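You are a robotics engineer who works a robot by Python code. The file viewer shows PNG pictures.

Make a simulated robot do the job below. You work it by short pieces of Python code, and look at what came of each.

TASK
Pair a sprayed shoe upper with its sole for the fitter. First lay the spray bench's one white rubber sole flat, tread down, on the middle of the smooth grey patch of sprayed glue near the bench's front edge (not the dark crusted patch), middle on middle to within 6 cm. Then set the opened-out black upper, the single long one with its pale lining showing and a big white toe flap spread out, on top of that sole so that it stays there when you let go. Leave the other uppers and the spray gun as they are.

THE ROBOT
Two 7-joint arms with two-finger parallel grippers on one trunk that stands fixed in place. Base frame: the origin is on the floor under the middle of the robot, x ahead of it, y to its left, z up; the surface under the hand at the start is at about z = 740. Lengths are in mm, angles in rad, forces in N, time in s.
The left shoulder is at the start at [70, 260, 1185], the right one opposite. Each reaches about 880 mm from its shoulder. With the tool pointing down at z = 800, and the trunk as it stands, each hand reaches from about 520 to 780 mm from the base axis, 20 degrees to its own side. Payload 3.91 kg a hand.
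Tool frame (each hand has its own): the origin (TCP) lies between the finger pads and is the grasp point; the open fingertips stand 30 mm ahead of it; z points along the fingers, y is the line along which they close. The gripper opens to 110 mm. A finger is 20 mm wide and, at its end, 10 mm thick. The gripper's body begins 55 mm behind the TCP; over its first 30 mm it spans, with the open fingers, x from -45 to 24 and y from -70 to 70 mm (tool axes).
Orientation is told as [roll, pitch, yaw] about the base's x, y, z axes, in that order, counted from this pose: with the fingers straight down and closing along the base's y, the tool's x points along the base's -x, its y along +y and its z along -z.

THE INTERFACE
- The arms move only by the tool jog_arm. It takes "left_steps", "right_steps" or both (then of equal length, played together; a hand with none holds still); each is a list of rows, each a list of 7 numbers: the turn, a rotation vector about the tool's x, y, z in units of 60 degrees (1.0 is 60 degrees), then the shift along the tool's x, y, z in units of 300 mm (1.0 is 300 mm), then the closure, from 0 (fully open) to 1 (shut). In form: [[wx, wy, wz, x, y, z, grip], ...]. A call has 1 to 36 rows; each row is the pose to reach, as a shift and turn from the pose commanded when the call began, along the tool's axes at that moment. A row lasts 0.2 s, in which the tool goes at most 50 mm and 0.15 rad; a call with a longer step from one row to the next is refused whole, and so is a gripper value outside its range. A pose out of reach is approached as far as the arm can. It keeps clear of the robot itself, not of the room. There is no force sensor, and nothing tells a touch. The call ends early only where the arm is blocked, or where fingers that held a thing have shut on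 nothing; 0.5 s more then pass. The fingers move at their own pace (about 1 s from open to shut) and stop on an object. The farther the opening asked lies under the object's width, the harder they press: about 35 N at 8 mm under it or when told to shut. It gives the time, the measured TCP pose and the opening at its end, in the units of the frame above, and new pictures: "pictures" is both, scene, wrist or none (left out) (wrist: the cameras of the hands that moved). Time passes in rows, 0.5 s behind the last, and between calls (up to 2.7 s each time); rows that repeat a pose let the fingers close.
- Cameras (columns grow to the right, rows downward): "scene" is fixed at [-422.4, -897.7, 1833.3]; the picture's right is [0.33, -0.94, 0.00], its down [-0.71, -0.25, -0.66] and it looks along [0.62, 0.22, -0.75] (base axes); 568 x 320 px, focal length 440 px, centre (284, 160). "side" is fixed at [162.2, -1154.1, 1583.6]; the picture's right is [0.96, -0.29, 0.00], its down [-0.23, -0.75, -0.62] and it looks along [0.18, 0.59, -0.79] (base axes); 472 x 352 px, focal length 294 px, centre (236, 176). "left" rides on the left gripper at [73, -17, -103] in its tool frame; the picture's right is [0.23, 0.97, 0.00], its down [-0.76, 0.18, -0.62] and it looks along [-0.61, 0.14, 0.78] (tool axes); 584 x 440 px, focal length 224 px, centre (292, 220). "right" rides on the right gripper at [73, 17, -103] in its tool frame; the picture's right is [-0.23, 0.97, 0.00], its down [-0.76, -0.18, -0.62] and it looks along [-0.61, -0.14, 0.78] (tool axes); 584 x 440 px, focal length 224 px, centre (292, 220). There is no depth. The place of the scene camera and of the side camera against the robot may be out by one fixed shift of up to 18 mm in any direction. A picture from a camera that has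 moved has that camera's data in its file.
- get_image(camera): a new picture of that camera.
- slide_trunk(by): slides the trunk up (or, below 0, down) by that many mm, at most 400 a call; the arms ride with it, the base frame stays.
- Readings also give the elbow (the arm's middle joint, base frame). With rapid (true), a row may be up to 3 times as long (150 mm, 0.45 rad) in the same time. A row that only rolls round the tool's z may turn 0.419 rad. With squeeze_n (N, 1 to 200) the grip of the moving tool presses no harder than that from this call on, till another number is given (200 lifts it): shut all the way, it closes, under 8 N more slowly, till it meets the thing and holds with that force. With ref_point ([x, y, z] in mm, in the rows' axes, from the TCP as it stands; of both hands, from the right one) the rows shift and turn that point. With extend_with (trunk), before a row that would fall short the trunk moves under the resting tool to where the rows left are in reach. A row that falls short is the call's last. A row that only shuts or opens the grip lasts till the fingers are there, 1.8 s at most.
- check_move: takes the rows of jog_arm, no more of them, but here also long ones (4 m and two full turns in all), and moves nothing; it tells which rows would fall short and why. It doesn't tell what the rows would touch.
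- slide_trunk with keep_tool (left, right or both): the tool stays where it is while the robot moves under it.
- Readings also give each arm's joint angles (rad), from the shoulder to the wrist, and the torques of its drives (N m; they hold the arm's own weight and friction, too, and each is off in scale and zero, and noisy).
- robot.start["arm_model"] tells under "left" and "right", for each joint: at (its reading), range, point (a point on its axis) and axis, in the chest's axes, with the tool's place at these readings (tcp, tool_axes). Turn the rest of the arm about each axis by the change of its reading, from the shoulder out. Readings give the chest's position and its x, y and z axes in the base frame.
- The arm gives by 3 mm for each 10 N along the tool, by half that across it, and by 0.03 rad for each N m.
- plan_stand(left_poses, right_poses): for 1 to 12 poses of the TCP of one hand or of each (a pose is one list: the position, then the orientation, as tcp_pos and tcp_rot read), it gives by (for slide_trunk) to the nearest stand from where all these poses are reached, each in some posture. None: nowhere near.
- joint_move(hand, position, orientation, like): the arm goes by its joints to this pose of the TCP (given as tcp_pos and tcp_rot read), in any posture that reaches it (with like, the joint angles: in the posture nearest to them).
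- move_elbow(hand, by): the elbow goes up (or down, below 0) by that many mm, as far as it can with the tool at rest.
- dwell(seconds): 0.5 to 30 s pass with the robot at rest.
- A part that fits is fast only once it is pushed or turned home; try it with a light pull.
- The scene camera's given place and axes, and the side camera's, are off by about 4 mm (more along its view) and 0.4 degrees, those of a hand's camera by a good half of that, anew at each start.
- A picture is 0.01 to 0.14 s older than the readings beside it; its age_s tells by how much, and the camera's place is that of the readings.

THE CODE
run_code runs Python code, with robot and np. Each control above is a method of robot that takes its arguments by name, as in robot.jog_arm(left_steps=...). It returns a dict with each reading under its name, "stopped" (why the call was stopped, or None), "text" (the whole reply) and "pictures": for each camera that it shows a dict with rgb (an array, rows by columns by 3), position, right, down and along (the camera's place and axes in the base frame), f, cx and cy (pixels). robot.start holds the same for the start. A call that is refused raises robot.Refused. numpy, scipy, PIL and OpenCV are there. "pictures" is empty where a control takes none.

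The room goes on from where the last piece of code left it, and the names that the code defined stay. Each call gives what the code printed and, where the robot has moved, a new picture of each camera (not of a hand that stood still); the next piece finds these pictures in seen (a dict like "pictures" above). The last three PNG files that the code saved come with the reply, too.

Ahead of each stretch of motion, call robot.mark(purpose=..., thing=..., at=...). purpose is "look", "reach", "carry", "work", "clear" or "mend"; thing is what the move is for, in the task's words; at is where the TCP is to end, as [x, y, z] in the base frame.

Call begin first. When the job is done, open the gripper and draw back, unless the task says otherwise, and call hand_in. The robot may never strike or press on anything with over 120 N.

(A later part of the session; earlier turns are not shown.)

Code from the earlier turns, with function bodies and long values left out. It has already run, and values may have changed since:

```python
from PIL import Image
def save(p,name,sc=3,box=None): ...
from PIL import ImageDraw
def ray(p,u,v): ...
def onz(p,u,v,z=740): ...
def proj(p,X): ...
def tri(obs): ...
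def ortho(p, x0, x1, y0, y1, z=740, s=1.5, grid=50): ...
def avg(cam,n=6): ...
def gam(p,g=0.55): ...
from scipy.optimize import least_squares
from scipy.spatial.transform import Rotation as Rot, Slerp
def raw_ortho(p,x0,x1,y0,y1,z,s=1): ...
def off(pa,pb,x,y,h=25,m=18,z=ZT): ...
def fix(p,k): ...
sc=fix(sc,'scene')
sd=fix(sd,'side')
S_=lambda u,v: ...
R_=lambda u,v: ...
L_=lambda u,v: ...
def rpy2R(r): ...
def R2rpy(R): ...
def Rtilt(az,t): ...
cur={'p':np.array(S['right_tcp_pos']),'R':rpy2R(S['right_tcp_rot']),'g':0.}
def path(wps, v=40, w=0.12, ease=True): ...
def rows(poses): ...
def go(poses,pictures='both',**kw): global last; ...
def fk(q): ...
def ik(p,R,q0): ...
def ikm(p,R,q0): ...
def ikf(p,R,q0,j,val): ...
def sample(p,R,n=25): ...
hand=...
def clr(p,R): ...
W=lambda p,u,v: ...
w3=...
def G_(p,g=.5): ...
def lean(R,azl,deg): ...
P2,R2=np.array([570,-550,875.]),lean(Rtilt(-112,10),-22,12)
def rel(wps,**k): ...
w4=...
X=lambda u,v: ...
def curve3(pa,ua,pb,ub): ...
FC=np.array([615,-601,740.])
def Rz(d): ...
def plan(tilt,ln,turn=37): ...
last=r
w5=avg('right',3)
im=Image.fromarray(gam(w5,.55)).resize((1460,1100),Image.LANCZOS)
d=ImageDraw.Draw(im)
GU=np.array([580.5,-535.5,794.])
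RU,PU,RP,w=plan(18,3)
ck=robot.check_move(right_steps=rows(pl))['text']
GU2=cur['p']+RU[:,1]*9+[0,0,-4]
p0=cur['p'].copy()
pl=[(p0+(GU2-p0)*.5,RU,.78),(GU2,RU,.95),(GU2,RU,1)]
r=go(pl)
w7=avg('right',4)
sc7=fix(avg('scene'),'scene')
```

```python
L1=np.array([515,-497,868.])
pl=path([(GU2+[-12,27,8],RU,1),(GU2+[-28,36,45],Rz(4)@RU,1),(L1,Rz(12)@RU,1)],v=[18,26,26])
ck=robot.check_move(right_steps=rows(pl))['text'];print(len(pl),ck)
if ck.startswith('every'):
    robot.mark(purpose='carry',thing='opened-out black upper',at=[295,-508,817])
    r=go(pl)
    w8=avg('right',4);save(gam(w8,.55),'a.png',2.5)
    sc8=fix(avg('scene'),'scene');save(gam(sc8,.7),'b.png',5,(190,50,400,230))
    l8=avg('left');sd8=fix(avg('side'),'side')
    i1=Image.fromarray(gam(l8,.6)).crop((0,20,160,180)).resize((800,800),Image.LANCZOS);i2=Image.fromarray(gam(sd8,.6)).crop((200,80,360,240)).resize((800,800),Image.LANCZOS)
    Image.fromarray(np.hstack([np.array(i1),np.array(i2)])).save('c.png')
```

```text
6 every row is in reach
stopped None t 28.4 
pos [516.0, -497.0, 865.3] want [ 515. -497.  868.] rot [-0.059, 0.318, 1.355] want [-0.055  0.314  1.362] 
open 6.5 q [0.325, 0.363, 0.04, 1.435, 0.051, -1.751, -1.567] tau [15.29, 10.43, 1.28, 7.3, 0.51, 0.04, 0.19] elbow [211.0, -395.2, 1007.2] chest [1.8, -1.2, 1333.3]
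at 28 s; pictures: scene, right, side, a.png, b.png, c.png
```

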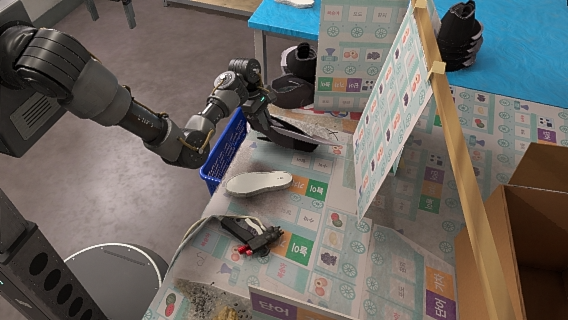

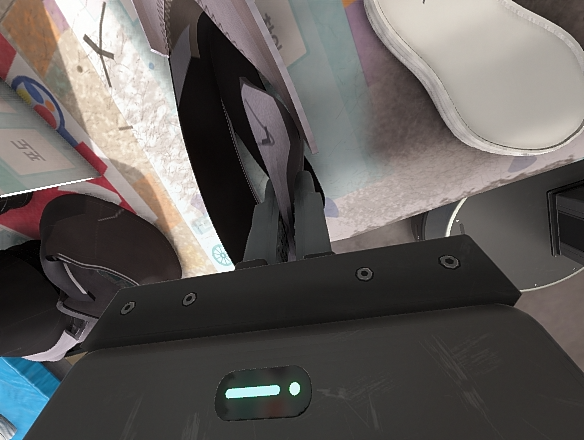

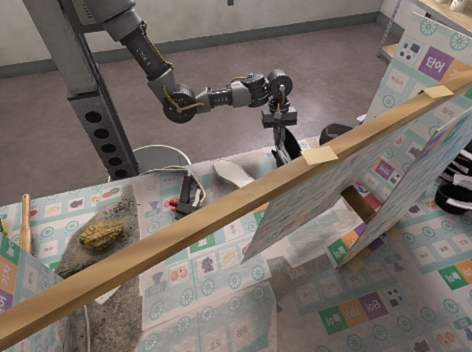

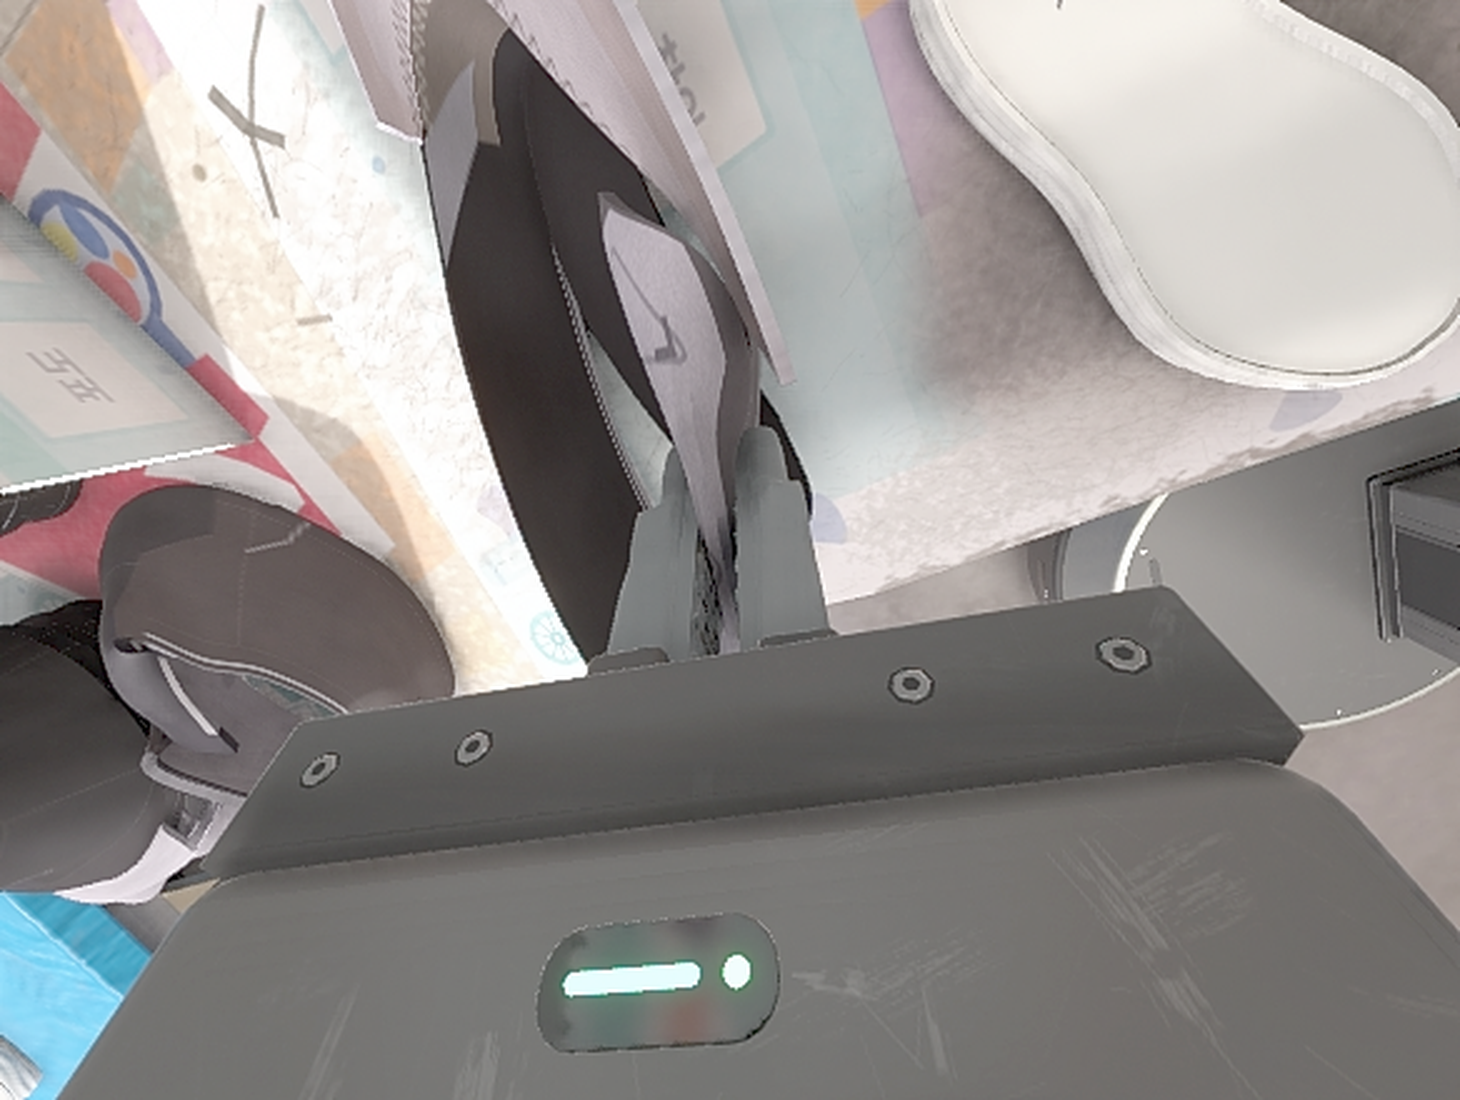

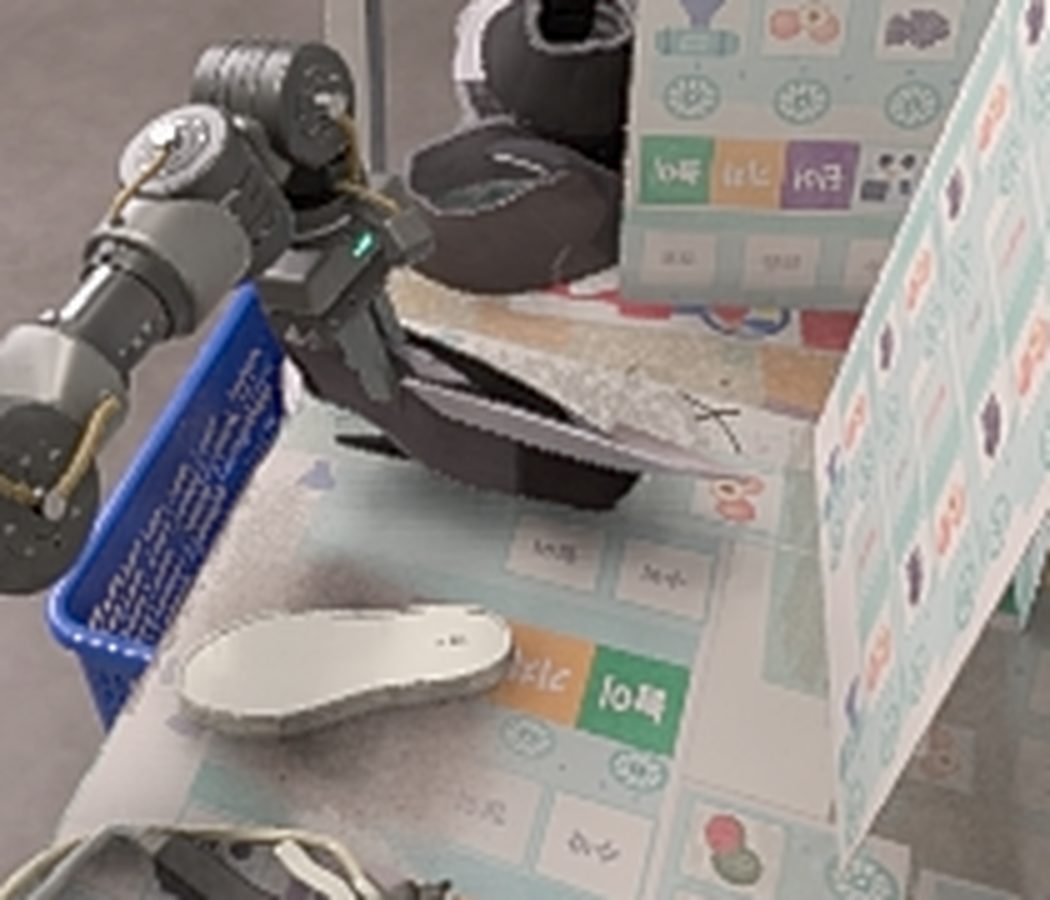

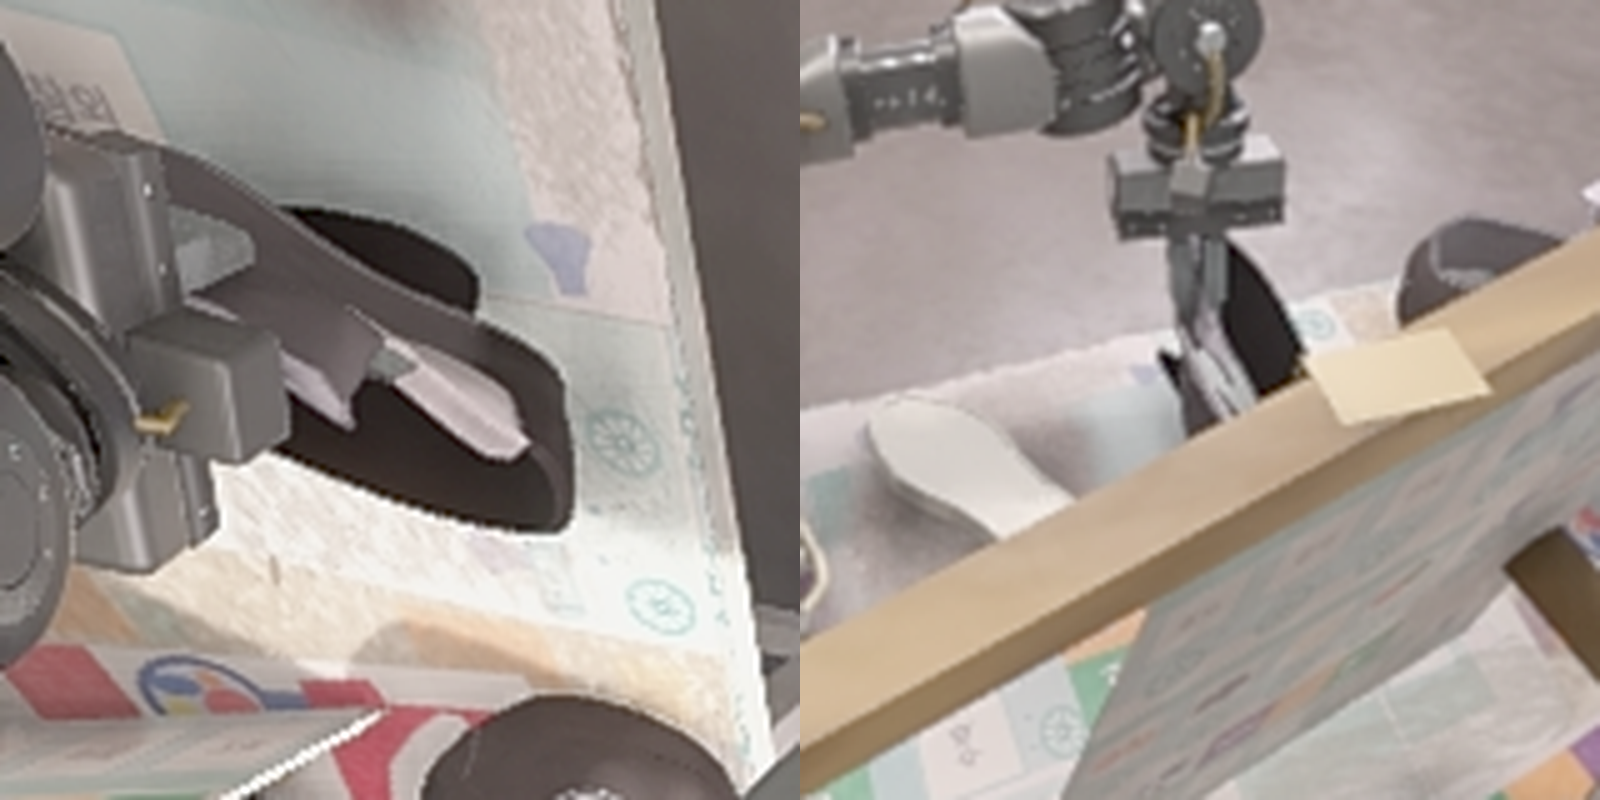

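```python
SS=lambda p,u,v:(p,190+u/5,50+v/5)
print('near tip',tri([W(w8,790,380),SS(sc8,402,380)]))
print('far tip',tri([W(w8,420,140),SS(sc8,612,428)]))
print('tongue tip',tri([SS(sc8,335,440),(l8,478/5,20+300/5),(sd8,272,150)]))
print('rest far tip',onz(*W(w4,423,77),796),tri([W(w4,423,77),S_(845,520)]))
# rest-shape model
floor=np.array([(635,-488),(652,-503),(658,-540),(656,-590),(645,-650),(625,-695),(600,-716),(580,-703),(572,-660),(579,-600),(590,-550),(600,-515),(615,-495),(635,-488)],float);floor=np.c_[floor,np.full(len(floor),742)]
rim=np.array([(560,-715,792),(547,-620,790),(539,-560,789),(549,-529,788),(571,-483,798),(600,-458,798),(628,-450,797),(660,-475,797),(673,-520,796),(670,-572,795),(662,-610,796),(649,-639,798),(633,-662,799),(608,-697,797),(580,-722,795),(560,-715,792)],float)
tong=onz(*W(w7,590,582),745);print('tongue rest',tong)
pts=[((526,-545,793),W(w8,790,380)),((526,-545,793),SS(sc8,402,380)),
 (onz(*W(w4,423,77),796),W(w8,420,140)),((548,-787,798),SS(sc8,765,479)),((626,-450,797),(l8,106,108.6)),
 (onz(*W(w4,447,225),797),W(w8,447,275)),((590,-712,742),SS(sc8,610,507))]
def fit(pts,x0):
    def f(x):
        R=Rot.from_rotvec(x[:3]).as_matrix();o=[]
        for Xr,(p,u,v) in pts:
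            Y=R@(np.array(Xr)-FC)+x[3:];c,d=ray(p,u,v);e=Y-c;o+=list(e-d*(e@d))
        return np.array(o)
    s=least_squares(f,x0);return s.x,np.linalg.norm(s.fun.reshape(-1,3),axis=1).round(1)
x8,res=fit(pts,np.r_[0,.5,.2,540,-560,790]);R8=Rot.from_rotvec(x8[:3]).as_matrix()
au=Rtilt(-100,0)[:,0];bu=Rtilt(-10,0)[:,0]
def rep(x):
    R=Rot.from_rotvec(x[:3]).as_matrix();A=R@au;B=R@bu
    print('centre',x[3:].round(),'az',np.degrees(np.arctan2(A[1],A[0])).round(1),'toe up',np.degrees(np.arcsin(A[2])).round(1),'far side up',np.degrees(np.arcsin(B[2])).round(1))
    print(((floor-FC)@R.T+x[3:])[[0,3,6,9]].round())
print(res);rep(x8)
def over(p,x,box,s,g=.6):
    im=Image.fromarray(gam(p,g)).crop(box);im=im.resize((int(im.width*s),int(im.height*s)),Image.LANCZOS);d=ImageDraw.Draw(im)
    R=Rot.from_rotvec(x[:3]).as_matrix()
    for c,col in((floor,'red'),(rim,'lime')):
        uv=(proj(p,(c-FC)@R.T+x[3:])-box[:2])*s;d.line([tuple(k) for k in uv],fill=col,width=1)
    return np.array(im)
Image.fromarray(over(w8,x8,(0,0,584,300),2.5)).save('a.png')
Image.fromarray(np.hstack([over(sc8,x8,(220,60,370,210),4),over(l8,x8,(0,20,150,170),4),over(sd8,x8,(200,80,350,230),4)])).save('b.png')
print('gun',tri([W(w3,1388,190),(sd,592/3,622/3)]),tri([W(w3,1305,392),(sd,594/3,570/3),(sc,741/3,660/3)]),tri([W(w3,1400,720),(sc,668/3,655/3),(sd,564/3,527/3)]))
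ortho(w8,260,460,-660,-400,z=762,s=3,grid=20).save('c.png')
```

```text
near tip (array([ 494. , -523.8,  868.6]), [3.0, 3.0])
far tip (array([ 586.3, -639. ,  772.8]), [2.2, 2.2])
tongue tip (array([ 522.1, -464.6,  770.7]), [3.1, 4.9, 3.9])
rest far tip [ 608.18443794 -692.97531438  796.        ] (array([ 613.9, -699.4,  784.9]), [0.1, 0.1])
tongue rest [ 639.81215113 -531.84641729  745.        ]
[5.5 1.8 4.5 6.3 2.8 2.5 2.8]
centre [ 535. -542.  764.] az -85.9 toe up -11.8 far side up -38.6
[[ 528. -430.  789.]
 [ 564. -517.  745.]
 [ 548. -654.  739.]
 [ 509. -554.  787.]]
gun (array([ 196. , -612.5,  745.3]), [0.9, 0.9]) (array([ 213.6, -551.7,  754.5]), [2.8, 2.1, 4.4]) (array([ 193. , -483.5,  759.9]), [3.5, 5.0, 2.1])
at 28 s; pictures: a.png, b.png, c.png
```

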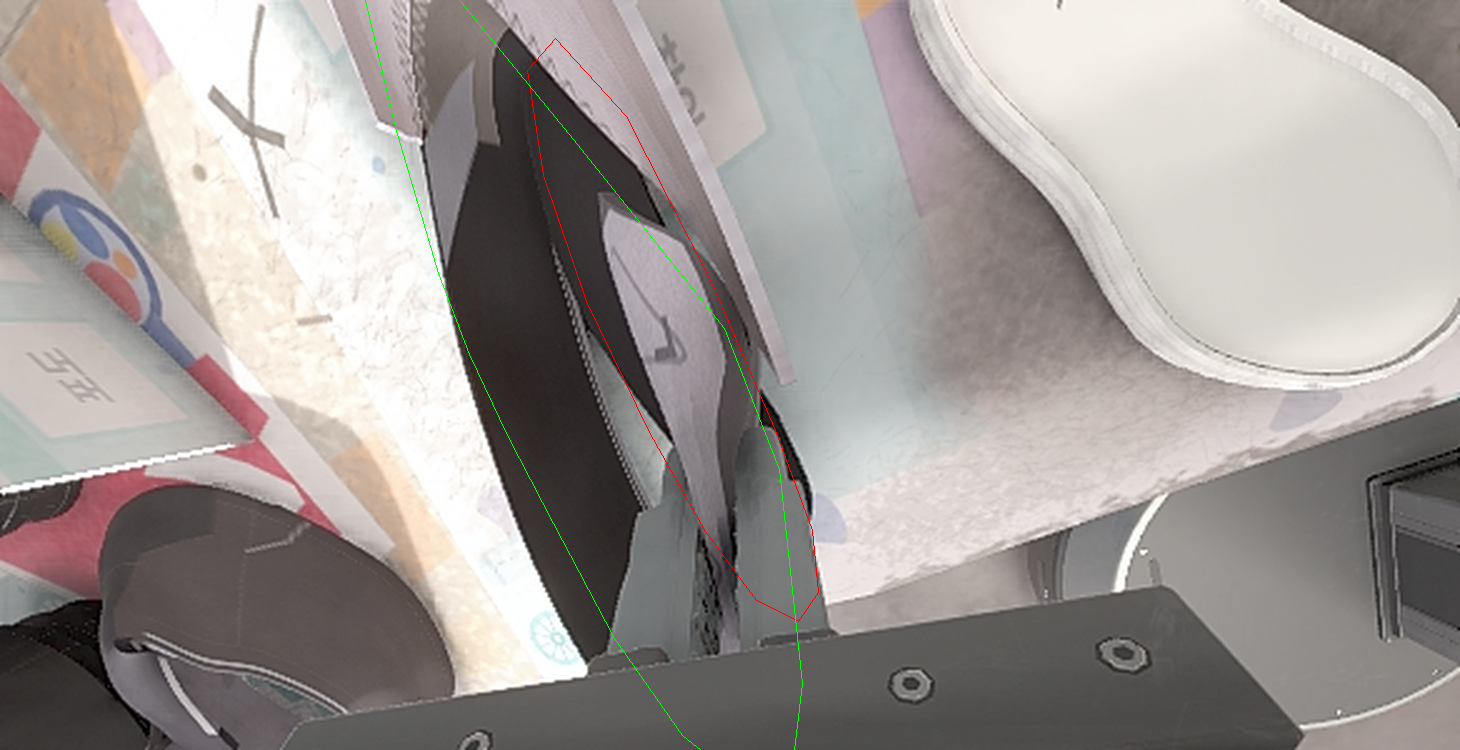

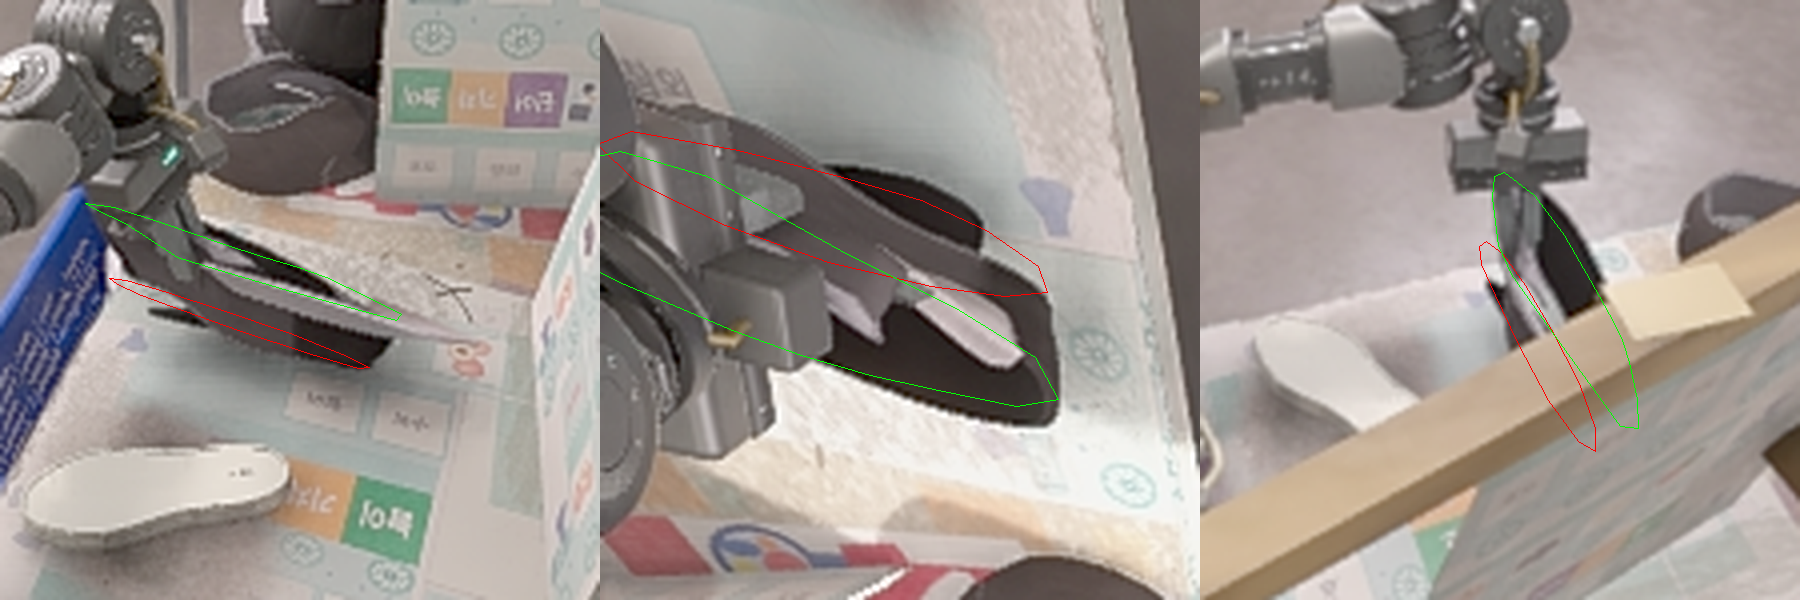

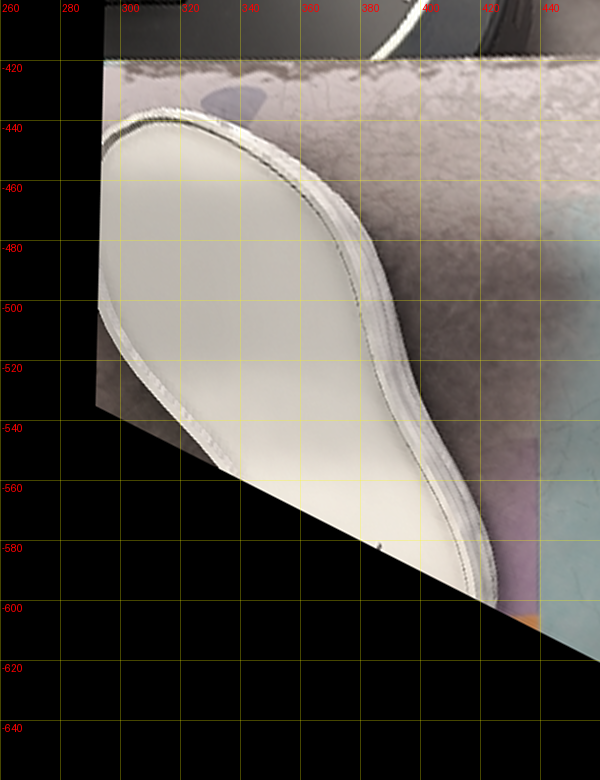

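```python
CH=np.array(last['chest position']);pm=np.array(last['right_tcp_pos']);Rm=rpy2R(last['right_tcp_rot'])
as_=Rtilt(-63,0)[:,0];bs=Rtilt(27,0)[:,0]
SC=np.array([358,-535,763.])
tgt=SC-as_*10+bs*3
Rd=Rz(37);RT=Rd@R8.T@Rm;PT=tgt+Rd@R8.T@(pm-x8[3:])
print('rigid',PT.round(),RT.round(2),'rest-based',(tgt+Rd@(np.array([573.4,-532,792])-[617,-601,740])).round())
print((PT+hand@RT.T).round())
H=PT+[0,0,48]+bs*8
Rmid=Slerp([0,1],Rot.from_matrix([cur['R'],RT]))(.45).as_matrix()
wp=[(np.array([445,-497,902.]),Rmid,1),(H,RT,1)]
pl=path(wp,v=30,w=.1)
print(len(pl),robot.check_move(right_steps=rows(pl+[(PT,RT,1),(PT+[-10,0,-20],RT,1),(PT-RT[:,2]*60+[0,0,20],RT,.5)]))['text'])
q=np.array(last['right_joint angles'])
for p,R,g in pl+[(PT,RT,1)]:
    q,e=ik(p,R,q);fl=((floor-FC)@R8.T+x8[3:]-pm)@Rm@R.T+p
    print(p.round(),q.round(2),round(e,1),fk(q)[2][3].round(),'low',fl[fl[:,2].argmin()].round())
```

```text
rigid [ 265. -498.  822.] [[-0.09 -0.71  0.7 ]
 [-0.97 -0.08 -0.21]
 [ 0.21 -0.7  -0.69]] rest-based [ 280. -496.  815.]
[[ 284. -436.  903.]
 [ 253. -427.  934.]
 [ 177. -449.  798.]
 [ 146. -439.  829.]
 [ 278. -503.  917.]
 [ 246. -494.  948.]
 [ 171. -516.  812.]
 [ 140. -506.  843.]
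 [ 333. -489.  845.]
 [ 240. -500.  754.]
 [ 331. -508.  849.]
 [ 239. -519.  758.]
 [ 191. -561.  902.]
 [ 166. -564.  878.]
 [ 174. -574.  921.]
 [ 149. -577.  897.]]
11 right hand would fall short: row 9, 10, 11, 12, 13, 14 (row 9: joint 3, 7 at its end (1 is at the shoulder); short by 27.0 mm and 0.052 rad; another posture of the arm reaches the last pose; with extend_with the robot looks for a place from which the rows are in reach)
[ 507. -497.  875.] [ 0.27  0.35  0.08  1.53  0.05 -1.76 -1.6 ] 0.0 [ 197. -395. 1001.] low [ 562. -624.  742.]
[ 490. -497.  888.] [ 0.19  0.33  0.16  1.68  0.05 -1.73 -1.65] 0.0 [ 168. -389.  989.] low [ 561. -622.  760.]
[ 471. -497.  897.] [ 0.11  0.29  0.25  1.81  0.05 -1.68 -1.72] 0.0 [ 140. -375.  978.] low [ 557. -619.  777.]
[ 451. -497.  902.] [ 0.04  0.2   0.36  1.92  0.04 -1.61 -1.82] 0.0 [ 114. -349.  967.] low [ 551. -616.  789.]
[ 428. -497.  902.] [-0.    0.08  0.51  2.    0.01 -1.54 -1.97] 0.0 [  98. -307.  958.] low [ 540. -613.  797.]
[ 404. -497.  901.] [ 0.04 -0.11  0.75  2.06 -0.05 -1.48 -2.21] 0.1 [ 110. -240.  956.] low [ 525. -609.  803.]
[ 378. -496.  898.] [ 0.33 -0.36  1.25  2.12 -0.14 -1.45 -2.69] 0.3 [ 198. -153.  992.] low [ 508. -606.  809.]
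[ 350. -496.  894.] [ 1.   -0.2   2.35  2.14 -0.97 -1.52 -2.98] 1.1 [ 376. -206. 1114.] low [ 488. -602.  813.]
[ 320. -495.  887.] [ 1.05 -0.06  2.55  2.1  -1.2  -1.56 -2.98] 29.0 [ 388. -255. 1124.] low [ 466. -597.  815.]
[ 288. -494.  877.] [ 1.   -0.03  2.55  2.04 -1.2  -1.57 -2.98] 60.6 [ 376. -266. 1107.] low [ 441. -593.  815.]
[ 272. -494.  870.] [ 0.97 -0.02  2.55  2.01 -1.2  -1.57 -2.98] 76.1 [ 368. -271. 1097.] low [ 311. -419.  813.]
[ 265. -498.  822.] [ 0.01 -0.22  1.64  1.9  -1.45 -0.77 -1.71] 0.3 [  72. -209.  957.] low [ 304. -422.  765.]
at 28 s; pictures: scene, side
```

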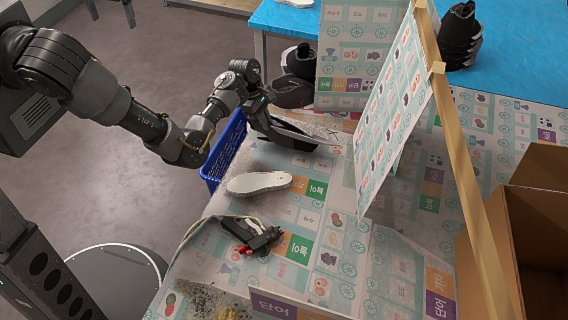

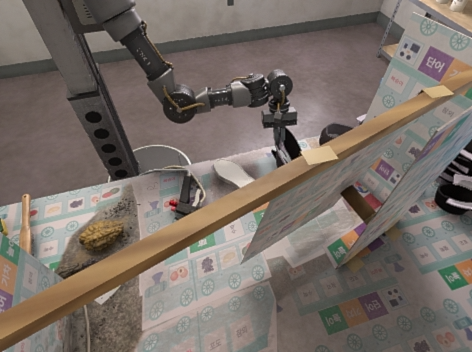

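```python
def Rax(v,d): return Rot.from_rotvec(np.array(v)*np.radians(d)).as_matrix()
def target(rollres,pitchup,azu):
    A=Rtilt(azu,0)[:,0];B=Rtilt(azu+90,0)[:,0]
    Rd=Rax(B,-pitchup)@Rax(A,-rollres)@Rz(azu+100)
    return tgt+Rd@R8.T@(pm-x8[3:])+[0,0,36*np.sin(np.radians(rollres))],Rd@R8.T@Rm
for azu in (-63,-75):
  for rr in (3,10,18):
    for pu in (3,10):
        PT,RT=target(rr,pu,azu);H=PT+[0,0,48]
        out=[]
        for fr in (.25,.8):
            Rmid=Slerp([0,1],Rot.from_matrix([cur['R'],RT]))(fr).as_matrix()
            pl=path([(np.array([455,-510,900.]),Rmid,1),(H,RT,1)],v=30,w=.1)
            t=robot.check_move(right_steps=rows(pl+[(PT,RT,1),(PT+[-10,0,-25],RT,1),(PT-RT[:,2]*50+[0,0,20],RT,.5)]))['text']
            out.append((len(pl),t[:5] if t.startswith('every') else t[28:110]))
        q,e=ikm(PT,RT,np.array([-.3,.8,-.3,2.1,.3,-1.2,-1]))
        print(azu,rr,pu,PT.round(),RT[:,2].round(2),out,q.round(2),round(e,1),fk(q)[2][3].round())
```

```text
-63 3 3 [ 266. -493.  824.] [ 0.68 -0.26 -0.69] [(10, 'every'), (14, 'every')] [-0.66  1.04 -0.61  1.99  0.76 -0.61 -0.99] 0.0 [ -35. -578. 1153.]
-63 3 10 [ 263. -487.  815.] [ 0.72 -0.33 -0.61] [(10, 'every'), (15, 'every')] [-0.66  0.88 -0.58  1.93  0.87 -0.54 -1.23] 0.0 [ -62. -543. 1117.]
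-63 10 3 [ 273. -489.  836.] [ 0.6  -0.3  -0.74] [(10, " row 11 (row 11: the arm would meet the robot's body; short by 23.0 mm and 0.0 rad"), (13, 'every')] [-0.65  1.03 -0.53  2.07  0.68 -0.81 -1.07] 0.0 [ -34. -577. 1151.]
-63 10 10 [ 270. -483.  827.] [ 0.64 -0.38 -0.67] [(10, 'every'), (14, 'every')] [-0.65  0.84 -0.49  2.03  0.85 -0.72 -1.4 ] 0.0 [ -67. -532. 1107.]
-63 18 3 [ 282. -484.  848.] [ 0.5  -0.36 -0.79] [(10, " row 11 (row 11: the arm would meet the robot's body; short by 35.0 mm and 0.0 rad"), (12, 'every')] [-0.55  1.06 -0.57  2.14  0.64 -1.04 -1.12] 0.0 [ -11. -583. 1150.]
-63 18 10 [ 278. -477.  839.] [ 0.55 -0.44 -0.72] [(10, 'every'), (13, 'every')] [-0.57  0.8  -0.52  2.1   0.97 -0.94 -1.65] 0.0 [ -53. -523. 1088.]
-75 3 3 [ 275. -475.  824.] [ 0.61 -0.39 -0.69] [(10, 'every'), (13, 'every')] [-0.65  0.75 -0.41  2.04  0.79 -0.77 -1.23] 0.0 [ -78. -510. 1089.]
-75 3 10 [ 273. -469.  815.] [ 0.63 -0.47 -0.61] [(10, 'every'), (14, 'every')] [-0.64  0.56 -0.34  1.98  0.87 -0.65 -1.51] 0.0 [-100. -453. 1054.]
-75 10 3 [ 282. -473.  836.] [ 0.53 -0.42 -0.74] [(10, 'every'), (12, 'every')] [-0.51  0.86 -0.6   2.09  0.97 -0.99 -1.31] 0.0 [ -33. -537. 1095.]
-75 10 10 [ 280. -466.  827.] [ 0.55 -0.5  -0.67] [(10, 'every'), (13, 'every')] [-0.58  0.52 -0.33  2.05  0.97 -0.82 -1.74] 0.0 [ -87. -439. 1038.]
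-75 18 3 [ 292. -470.  848.] [ 0.42 -0.45 -0.79] [(9, 'every'), (11, 'every')] [-0.51  0.58 -0.3   2.14  0.97 -1.16 -1.82] 0.0 [ -59. -461. 1038.]
-75 18 10 [ 290. -462.  839.] [ 0.44 -0.54 -0.72] [(10, 'every'), (12, 'every')] [-0.5   0.21 -0.08  2.1   0.97 -0.93 -2.25] 0.0 [ -78. -339.  993.]
at 28 s; pictures: scene, side
```

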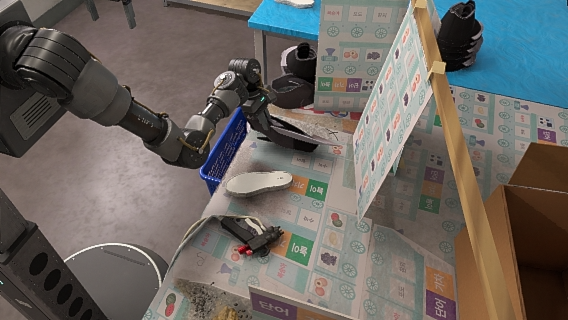

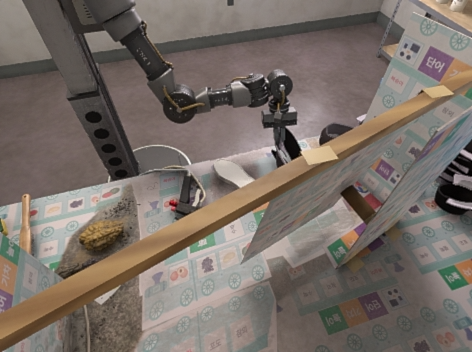

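```python
PT,RT=target(5,8,-65);H=np.array([PT[0]+10,PT[1]+2,888.])
Rmid=Slerp([0,1],Rot.from_matrix([cur['R'],RT]))(.75).as_matrix()
pl=path([(np.array([452,-503,910.]),Rmid,1),(H,RT,1)],v=30,w=.1)
ck=robot.check_move(right_steps=rows(pl+[(PT,RT,1),(PT+[-10,0,-20],RT,1),(PT-RT[:,2]*50+[0,0,20],RT,.5)]))['text'];print(len(pl),PT.round(),ck)
if ck.startswith('every'):
    robot.mark(purpose='carry',thing='opened-out black upper',at=PT.tolist())
    r=go(pl)
    w9=avg('right',4);save(gam(w9,.55),'a.png',2.5)
    sc9=fix(avg('scene'),'scene');save(gam(sc9,.7),'b.png',5,(150,80,360,260))
    l9=avg('left');sd9=fix(avg('side'),'side')
    i1=Image.fromarray(gam(l9,.6)).crop((40,0,200,160)).resize((800,800),Image.LANCZOS);i2=Image.fromarray(gam(sd9,.6)).crop((150,80,310,240)).resize((800,800),Image.LANCZOS)
    Image.fromarray(np.hstack([np.array(i1),np.array(i2)])).save('c.png')
```

```text
13 [ 267. -485.  821.] every row is in reach
stopped None t 31.5 
pos [277.5, -483.9, 885.1] want [ 277.2 -482.6  888. ] rot [-0.797, 0.37, 1.439] want [-0.795  0.373  1.438] 
open 5.7 q [-0.449, -0.155, 0.923, 2.201, -0.719, -0.761, -1.6] tau [-2.25, 4.41, -0.46, 7.48, 0.87, 0.77, 0.1] elbow [-77.5, -224.9, 987.8] chest [0.4, -0.3, 1335.2]
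at 32 s; pictures: scene, right, side, a.png, b.png, c.png
```

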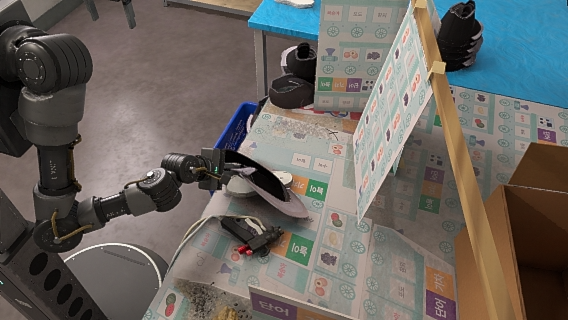

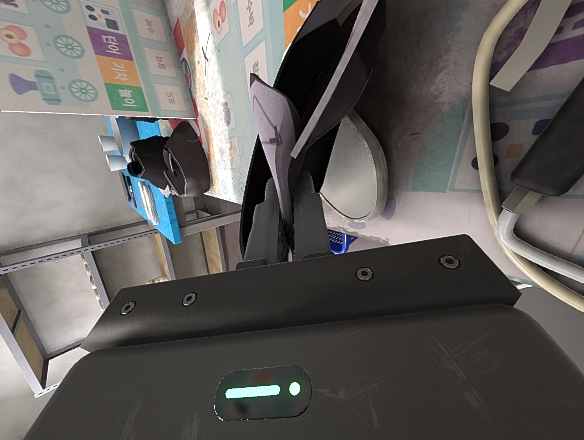

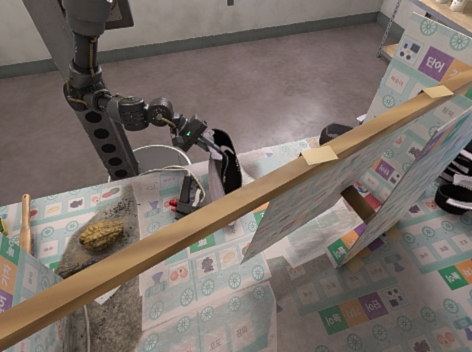

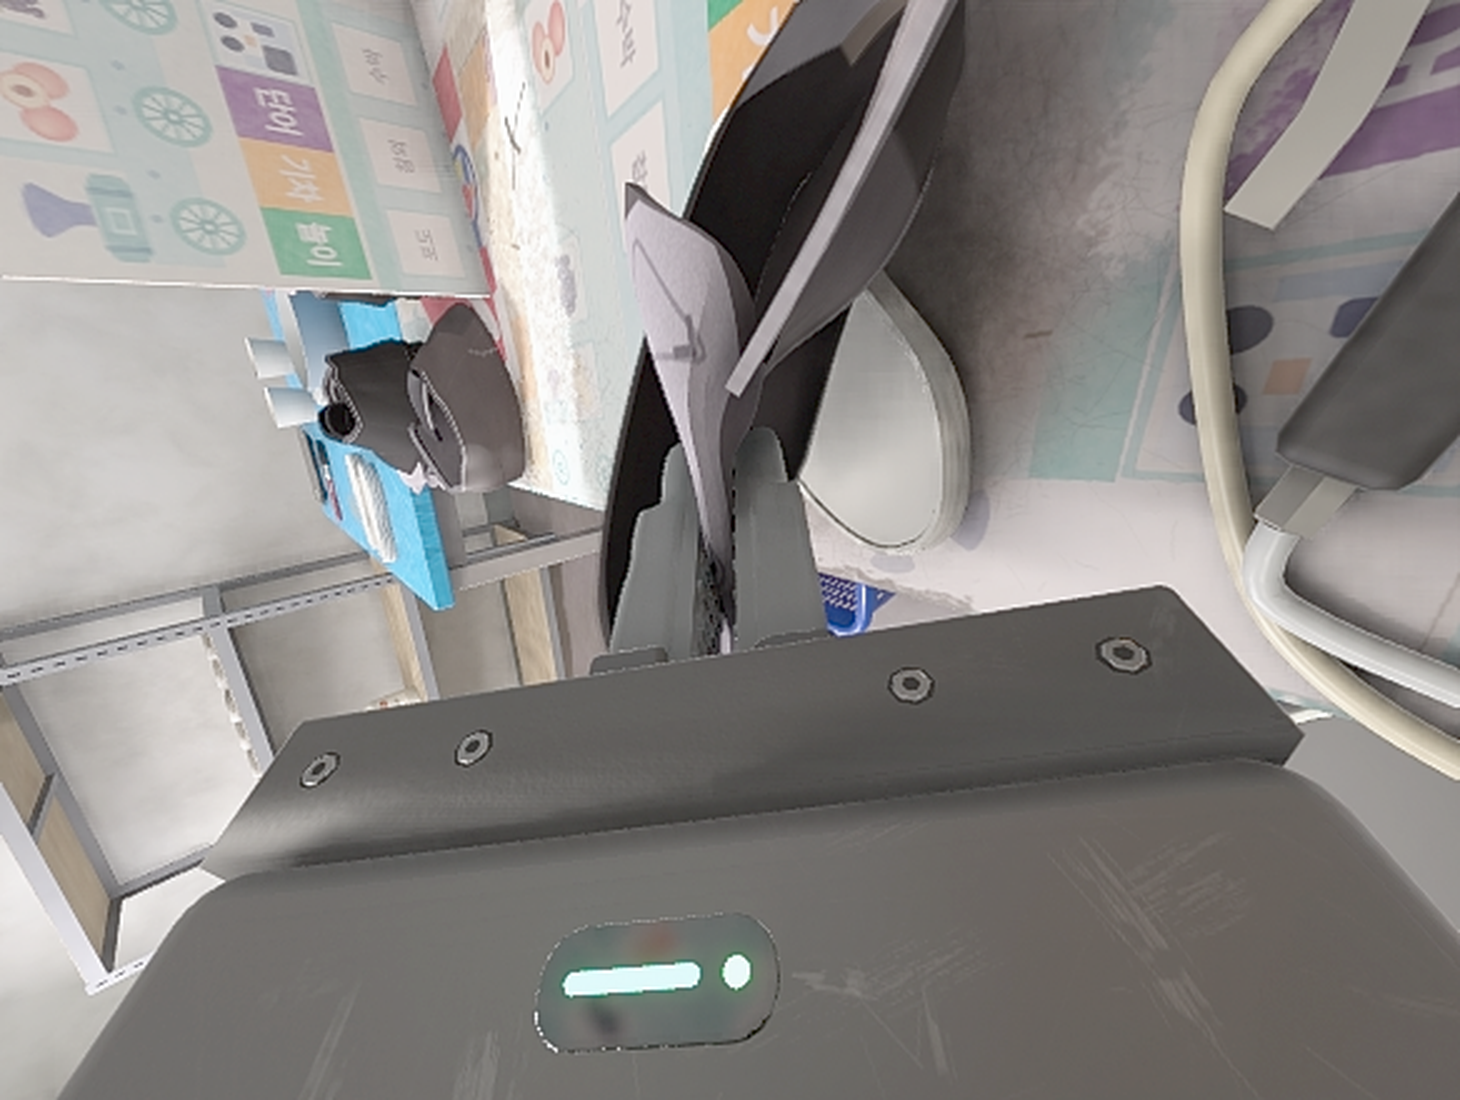

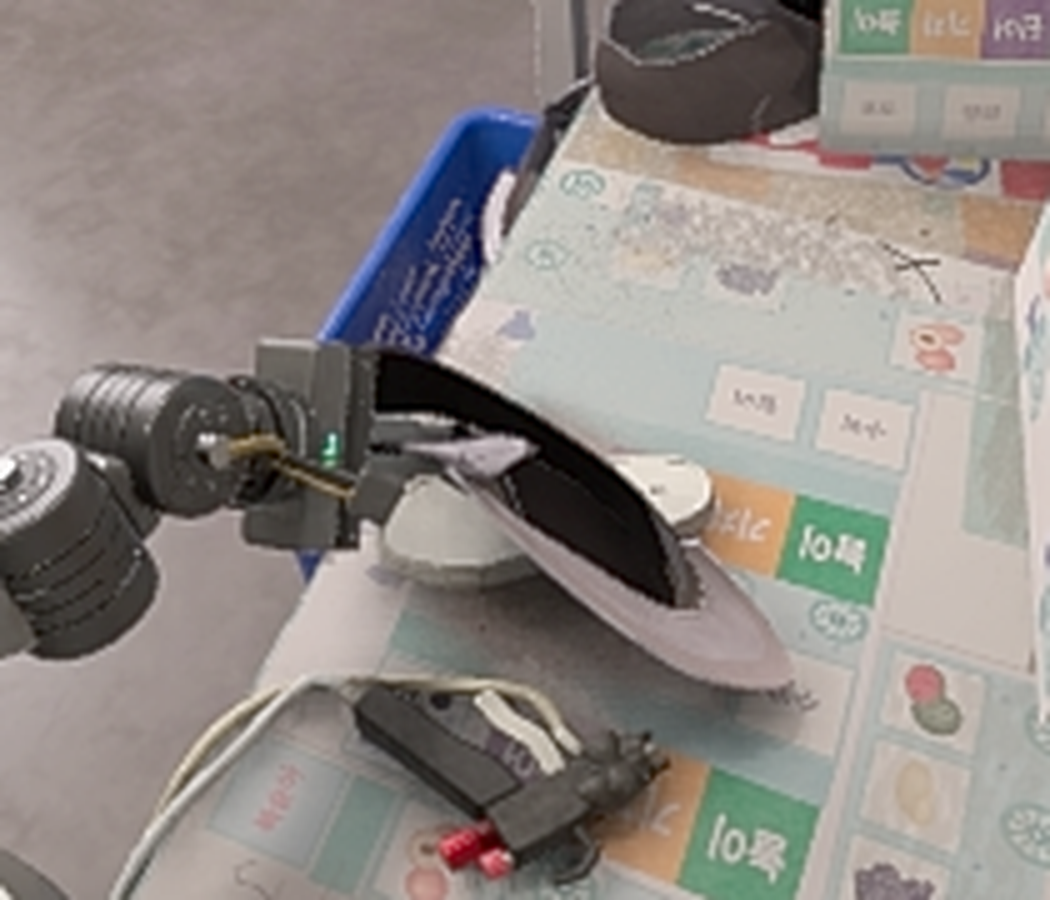

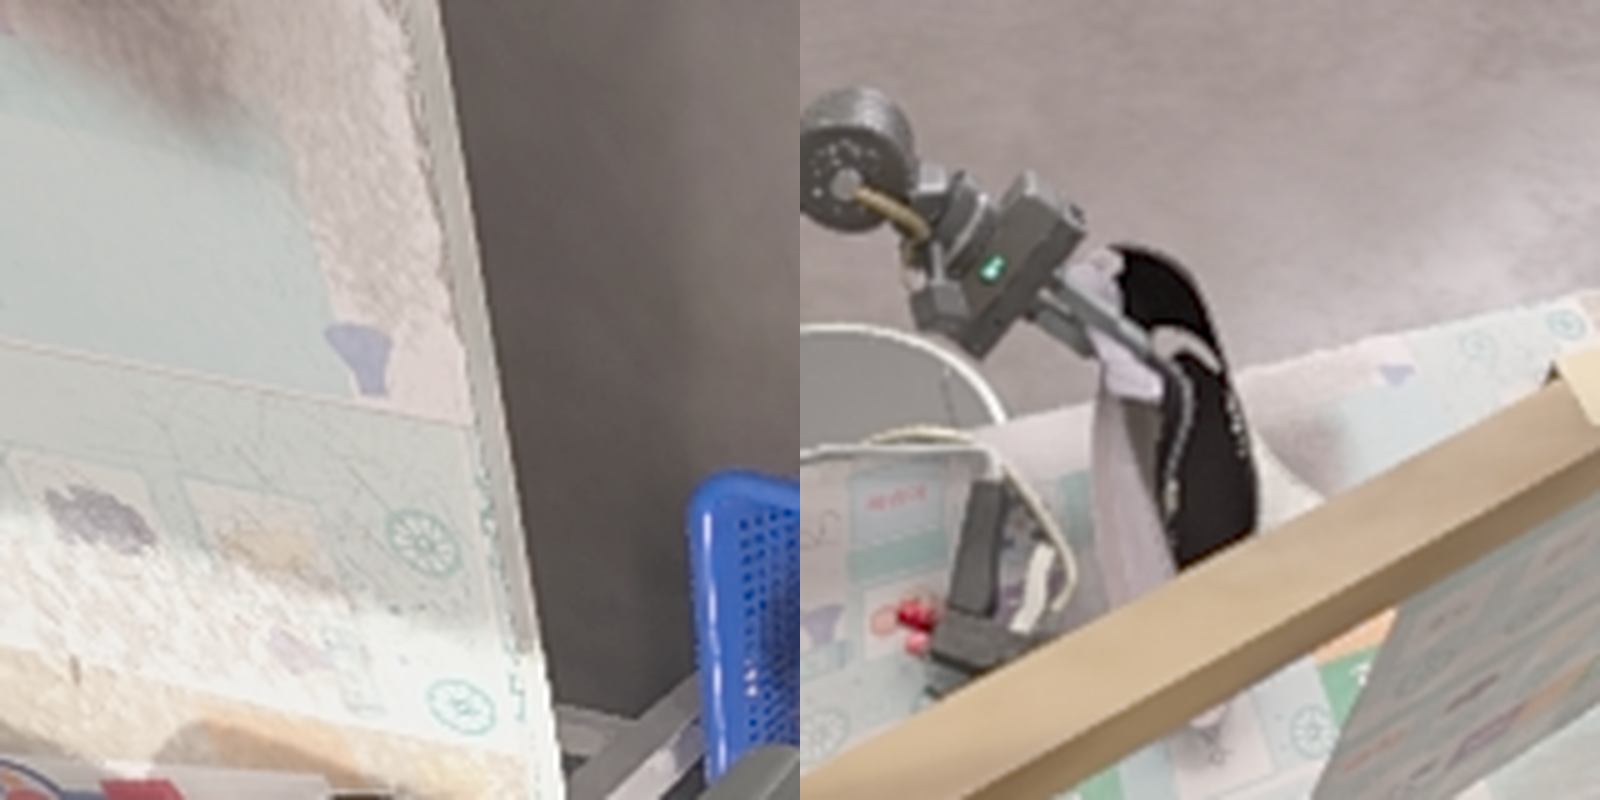

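```python
S9=lambda p,u,v:(p,150+u/5,80+v/5)
D9=lambda p,u,v:(p,150+(u-800)/5,80+v/5)
print('near tip',tri([W(w9,730,390),S9(sc9,440,467)]))
print('toe tip',tri([S9(sc9,790,683),D9(sd9,1207,728)]))
FT=np.array([611,-696,790.]);GP=onz(*W(w4,447,225),797)
pts=[((526,-545,793),W(w9,730,390)),((526,-545,793),S9(sc9,440,467)),((548,-787,798),S9(sc9,790,683)),((548,-787,798),D9(sd9,1207,728)),
(FT,S9(sc9,695,543)),(GP,W(w9,745,97)),((626,-450,797),D9(sd9,1115,247)),((635,-488,742),D9(sd9,1168,323))]
x9,res=fit(pts,np.r_[0.3,0,.3,330,-530,800]);print(res);rep(x9)
Image.fromarray(over(w9,x9,(150,0,450,280),4,.45)).save('a.png')
Image.fromarray(np.hstack([over(sc9,x9,(200,125,320,245),7,.5),over(sd9,x9,(165,115,285,235),7,.5)])).save('b.png')
Image.fromarray(np.hstack([np.array(Image.fromarray(p['rgb']).crop((210,150,310,230)).resize((800,640),Image.LANCZOS)) for p in (sc8,sc9)])).save('c.png')
```

```text
near tip (array([ 270. , -515.1,  891. ]), [0.9, 0.9])
toe tip (array([ 282.3, -719.9,  760.7]), [0.5, 0.5])
[ 9.9 11.6 17.6  2.8  8.9  1.8 31.2 19.1]
centre [ 305. -533.  793.] az -98.7 toe up -18.8 far side up -29.5
[[ 322. -427.  832.]
 [ 342. -516.  782.]
 [ 294. -642.  755.]
 [ 274. -540.  811.]]
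at 32 s; pictures: a.png, b.png, c.png
```

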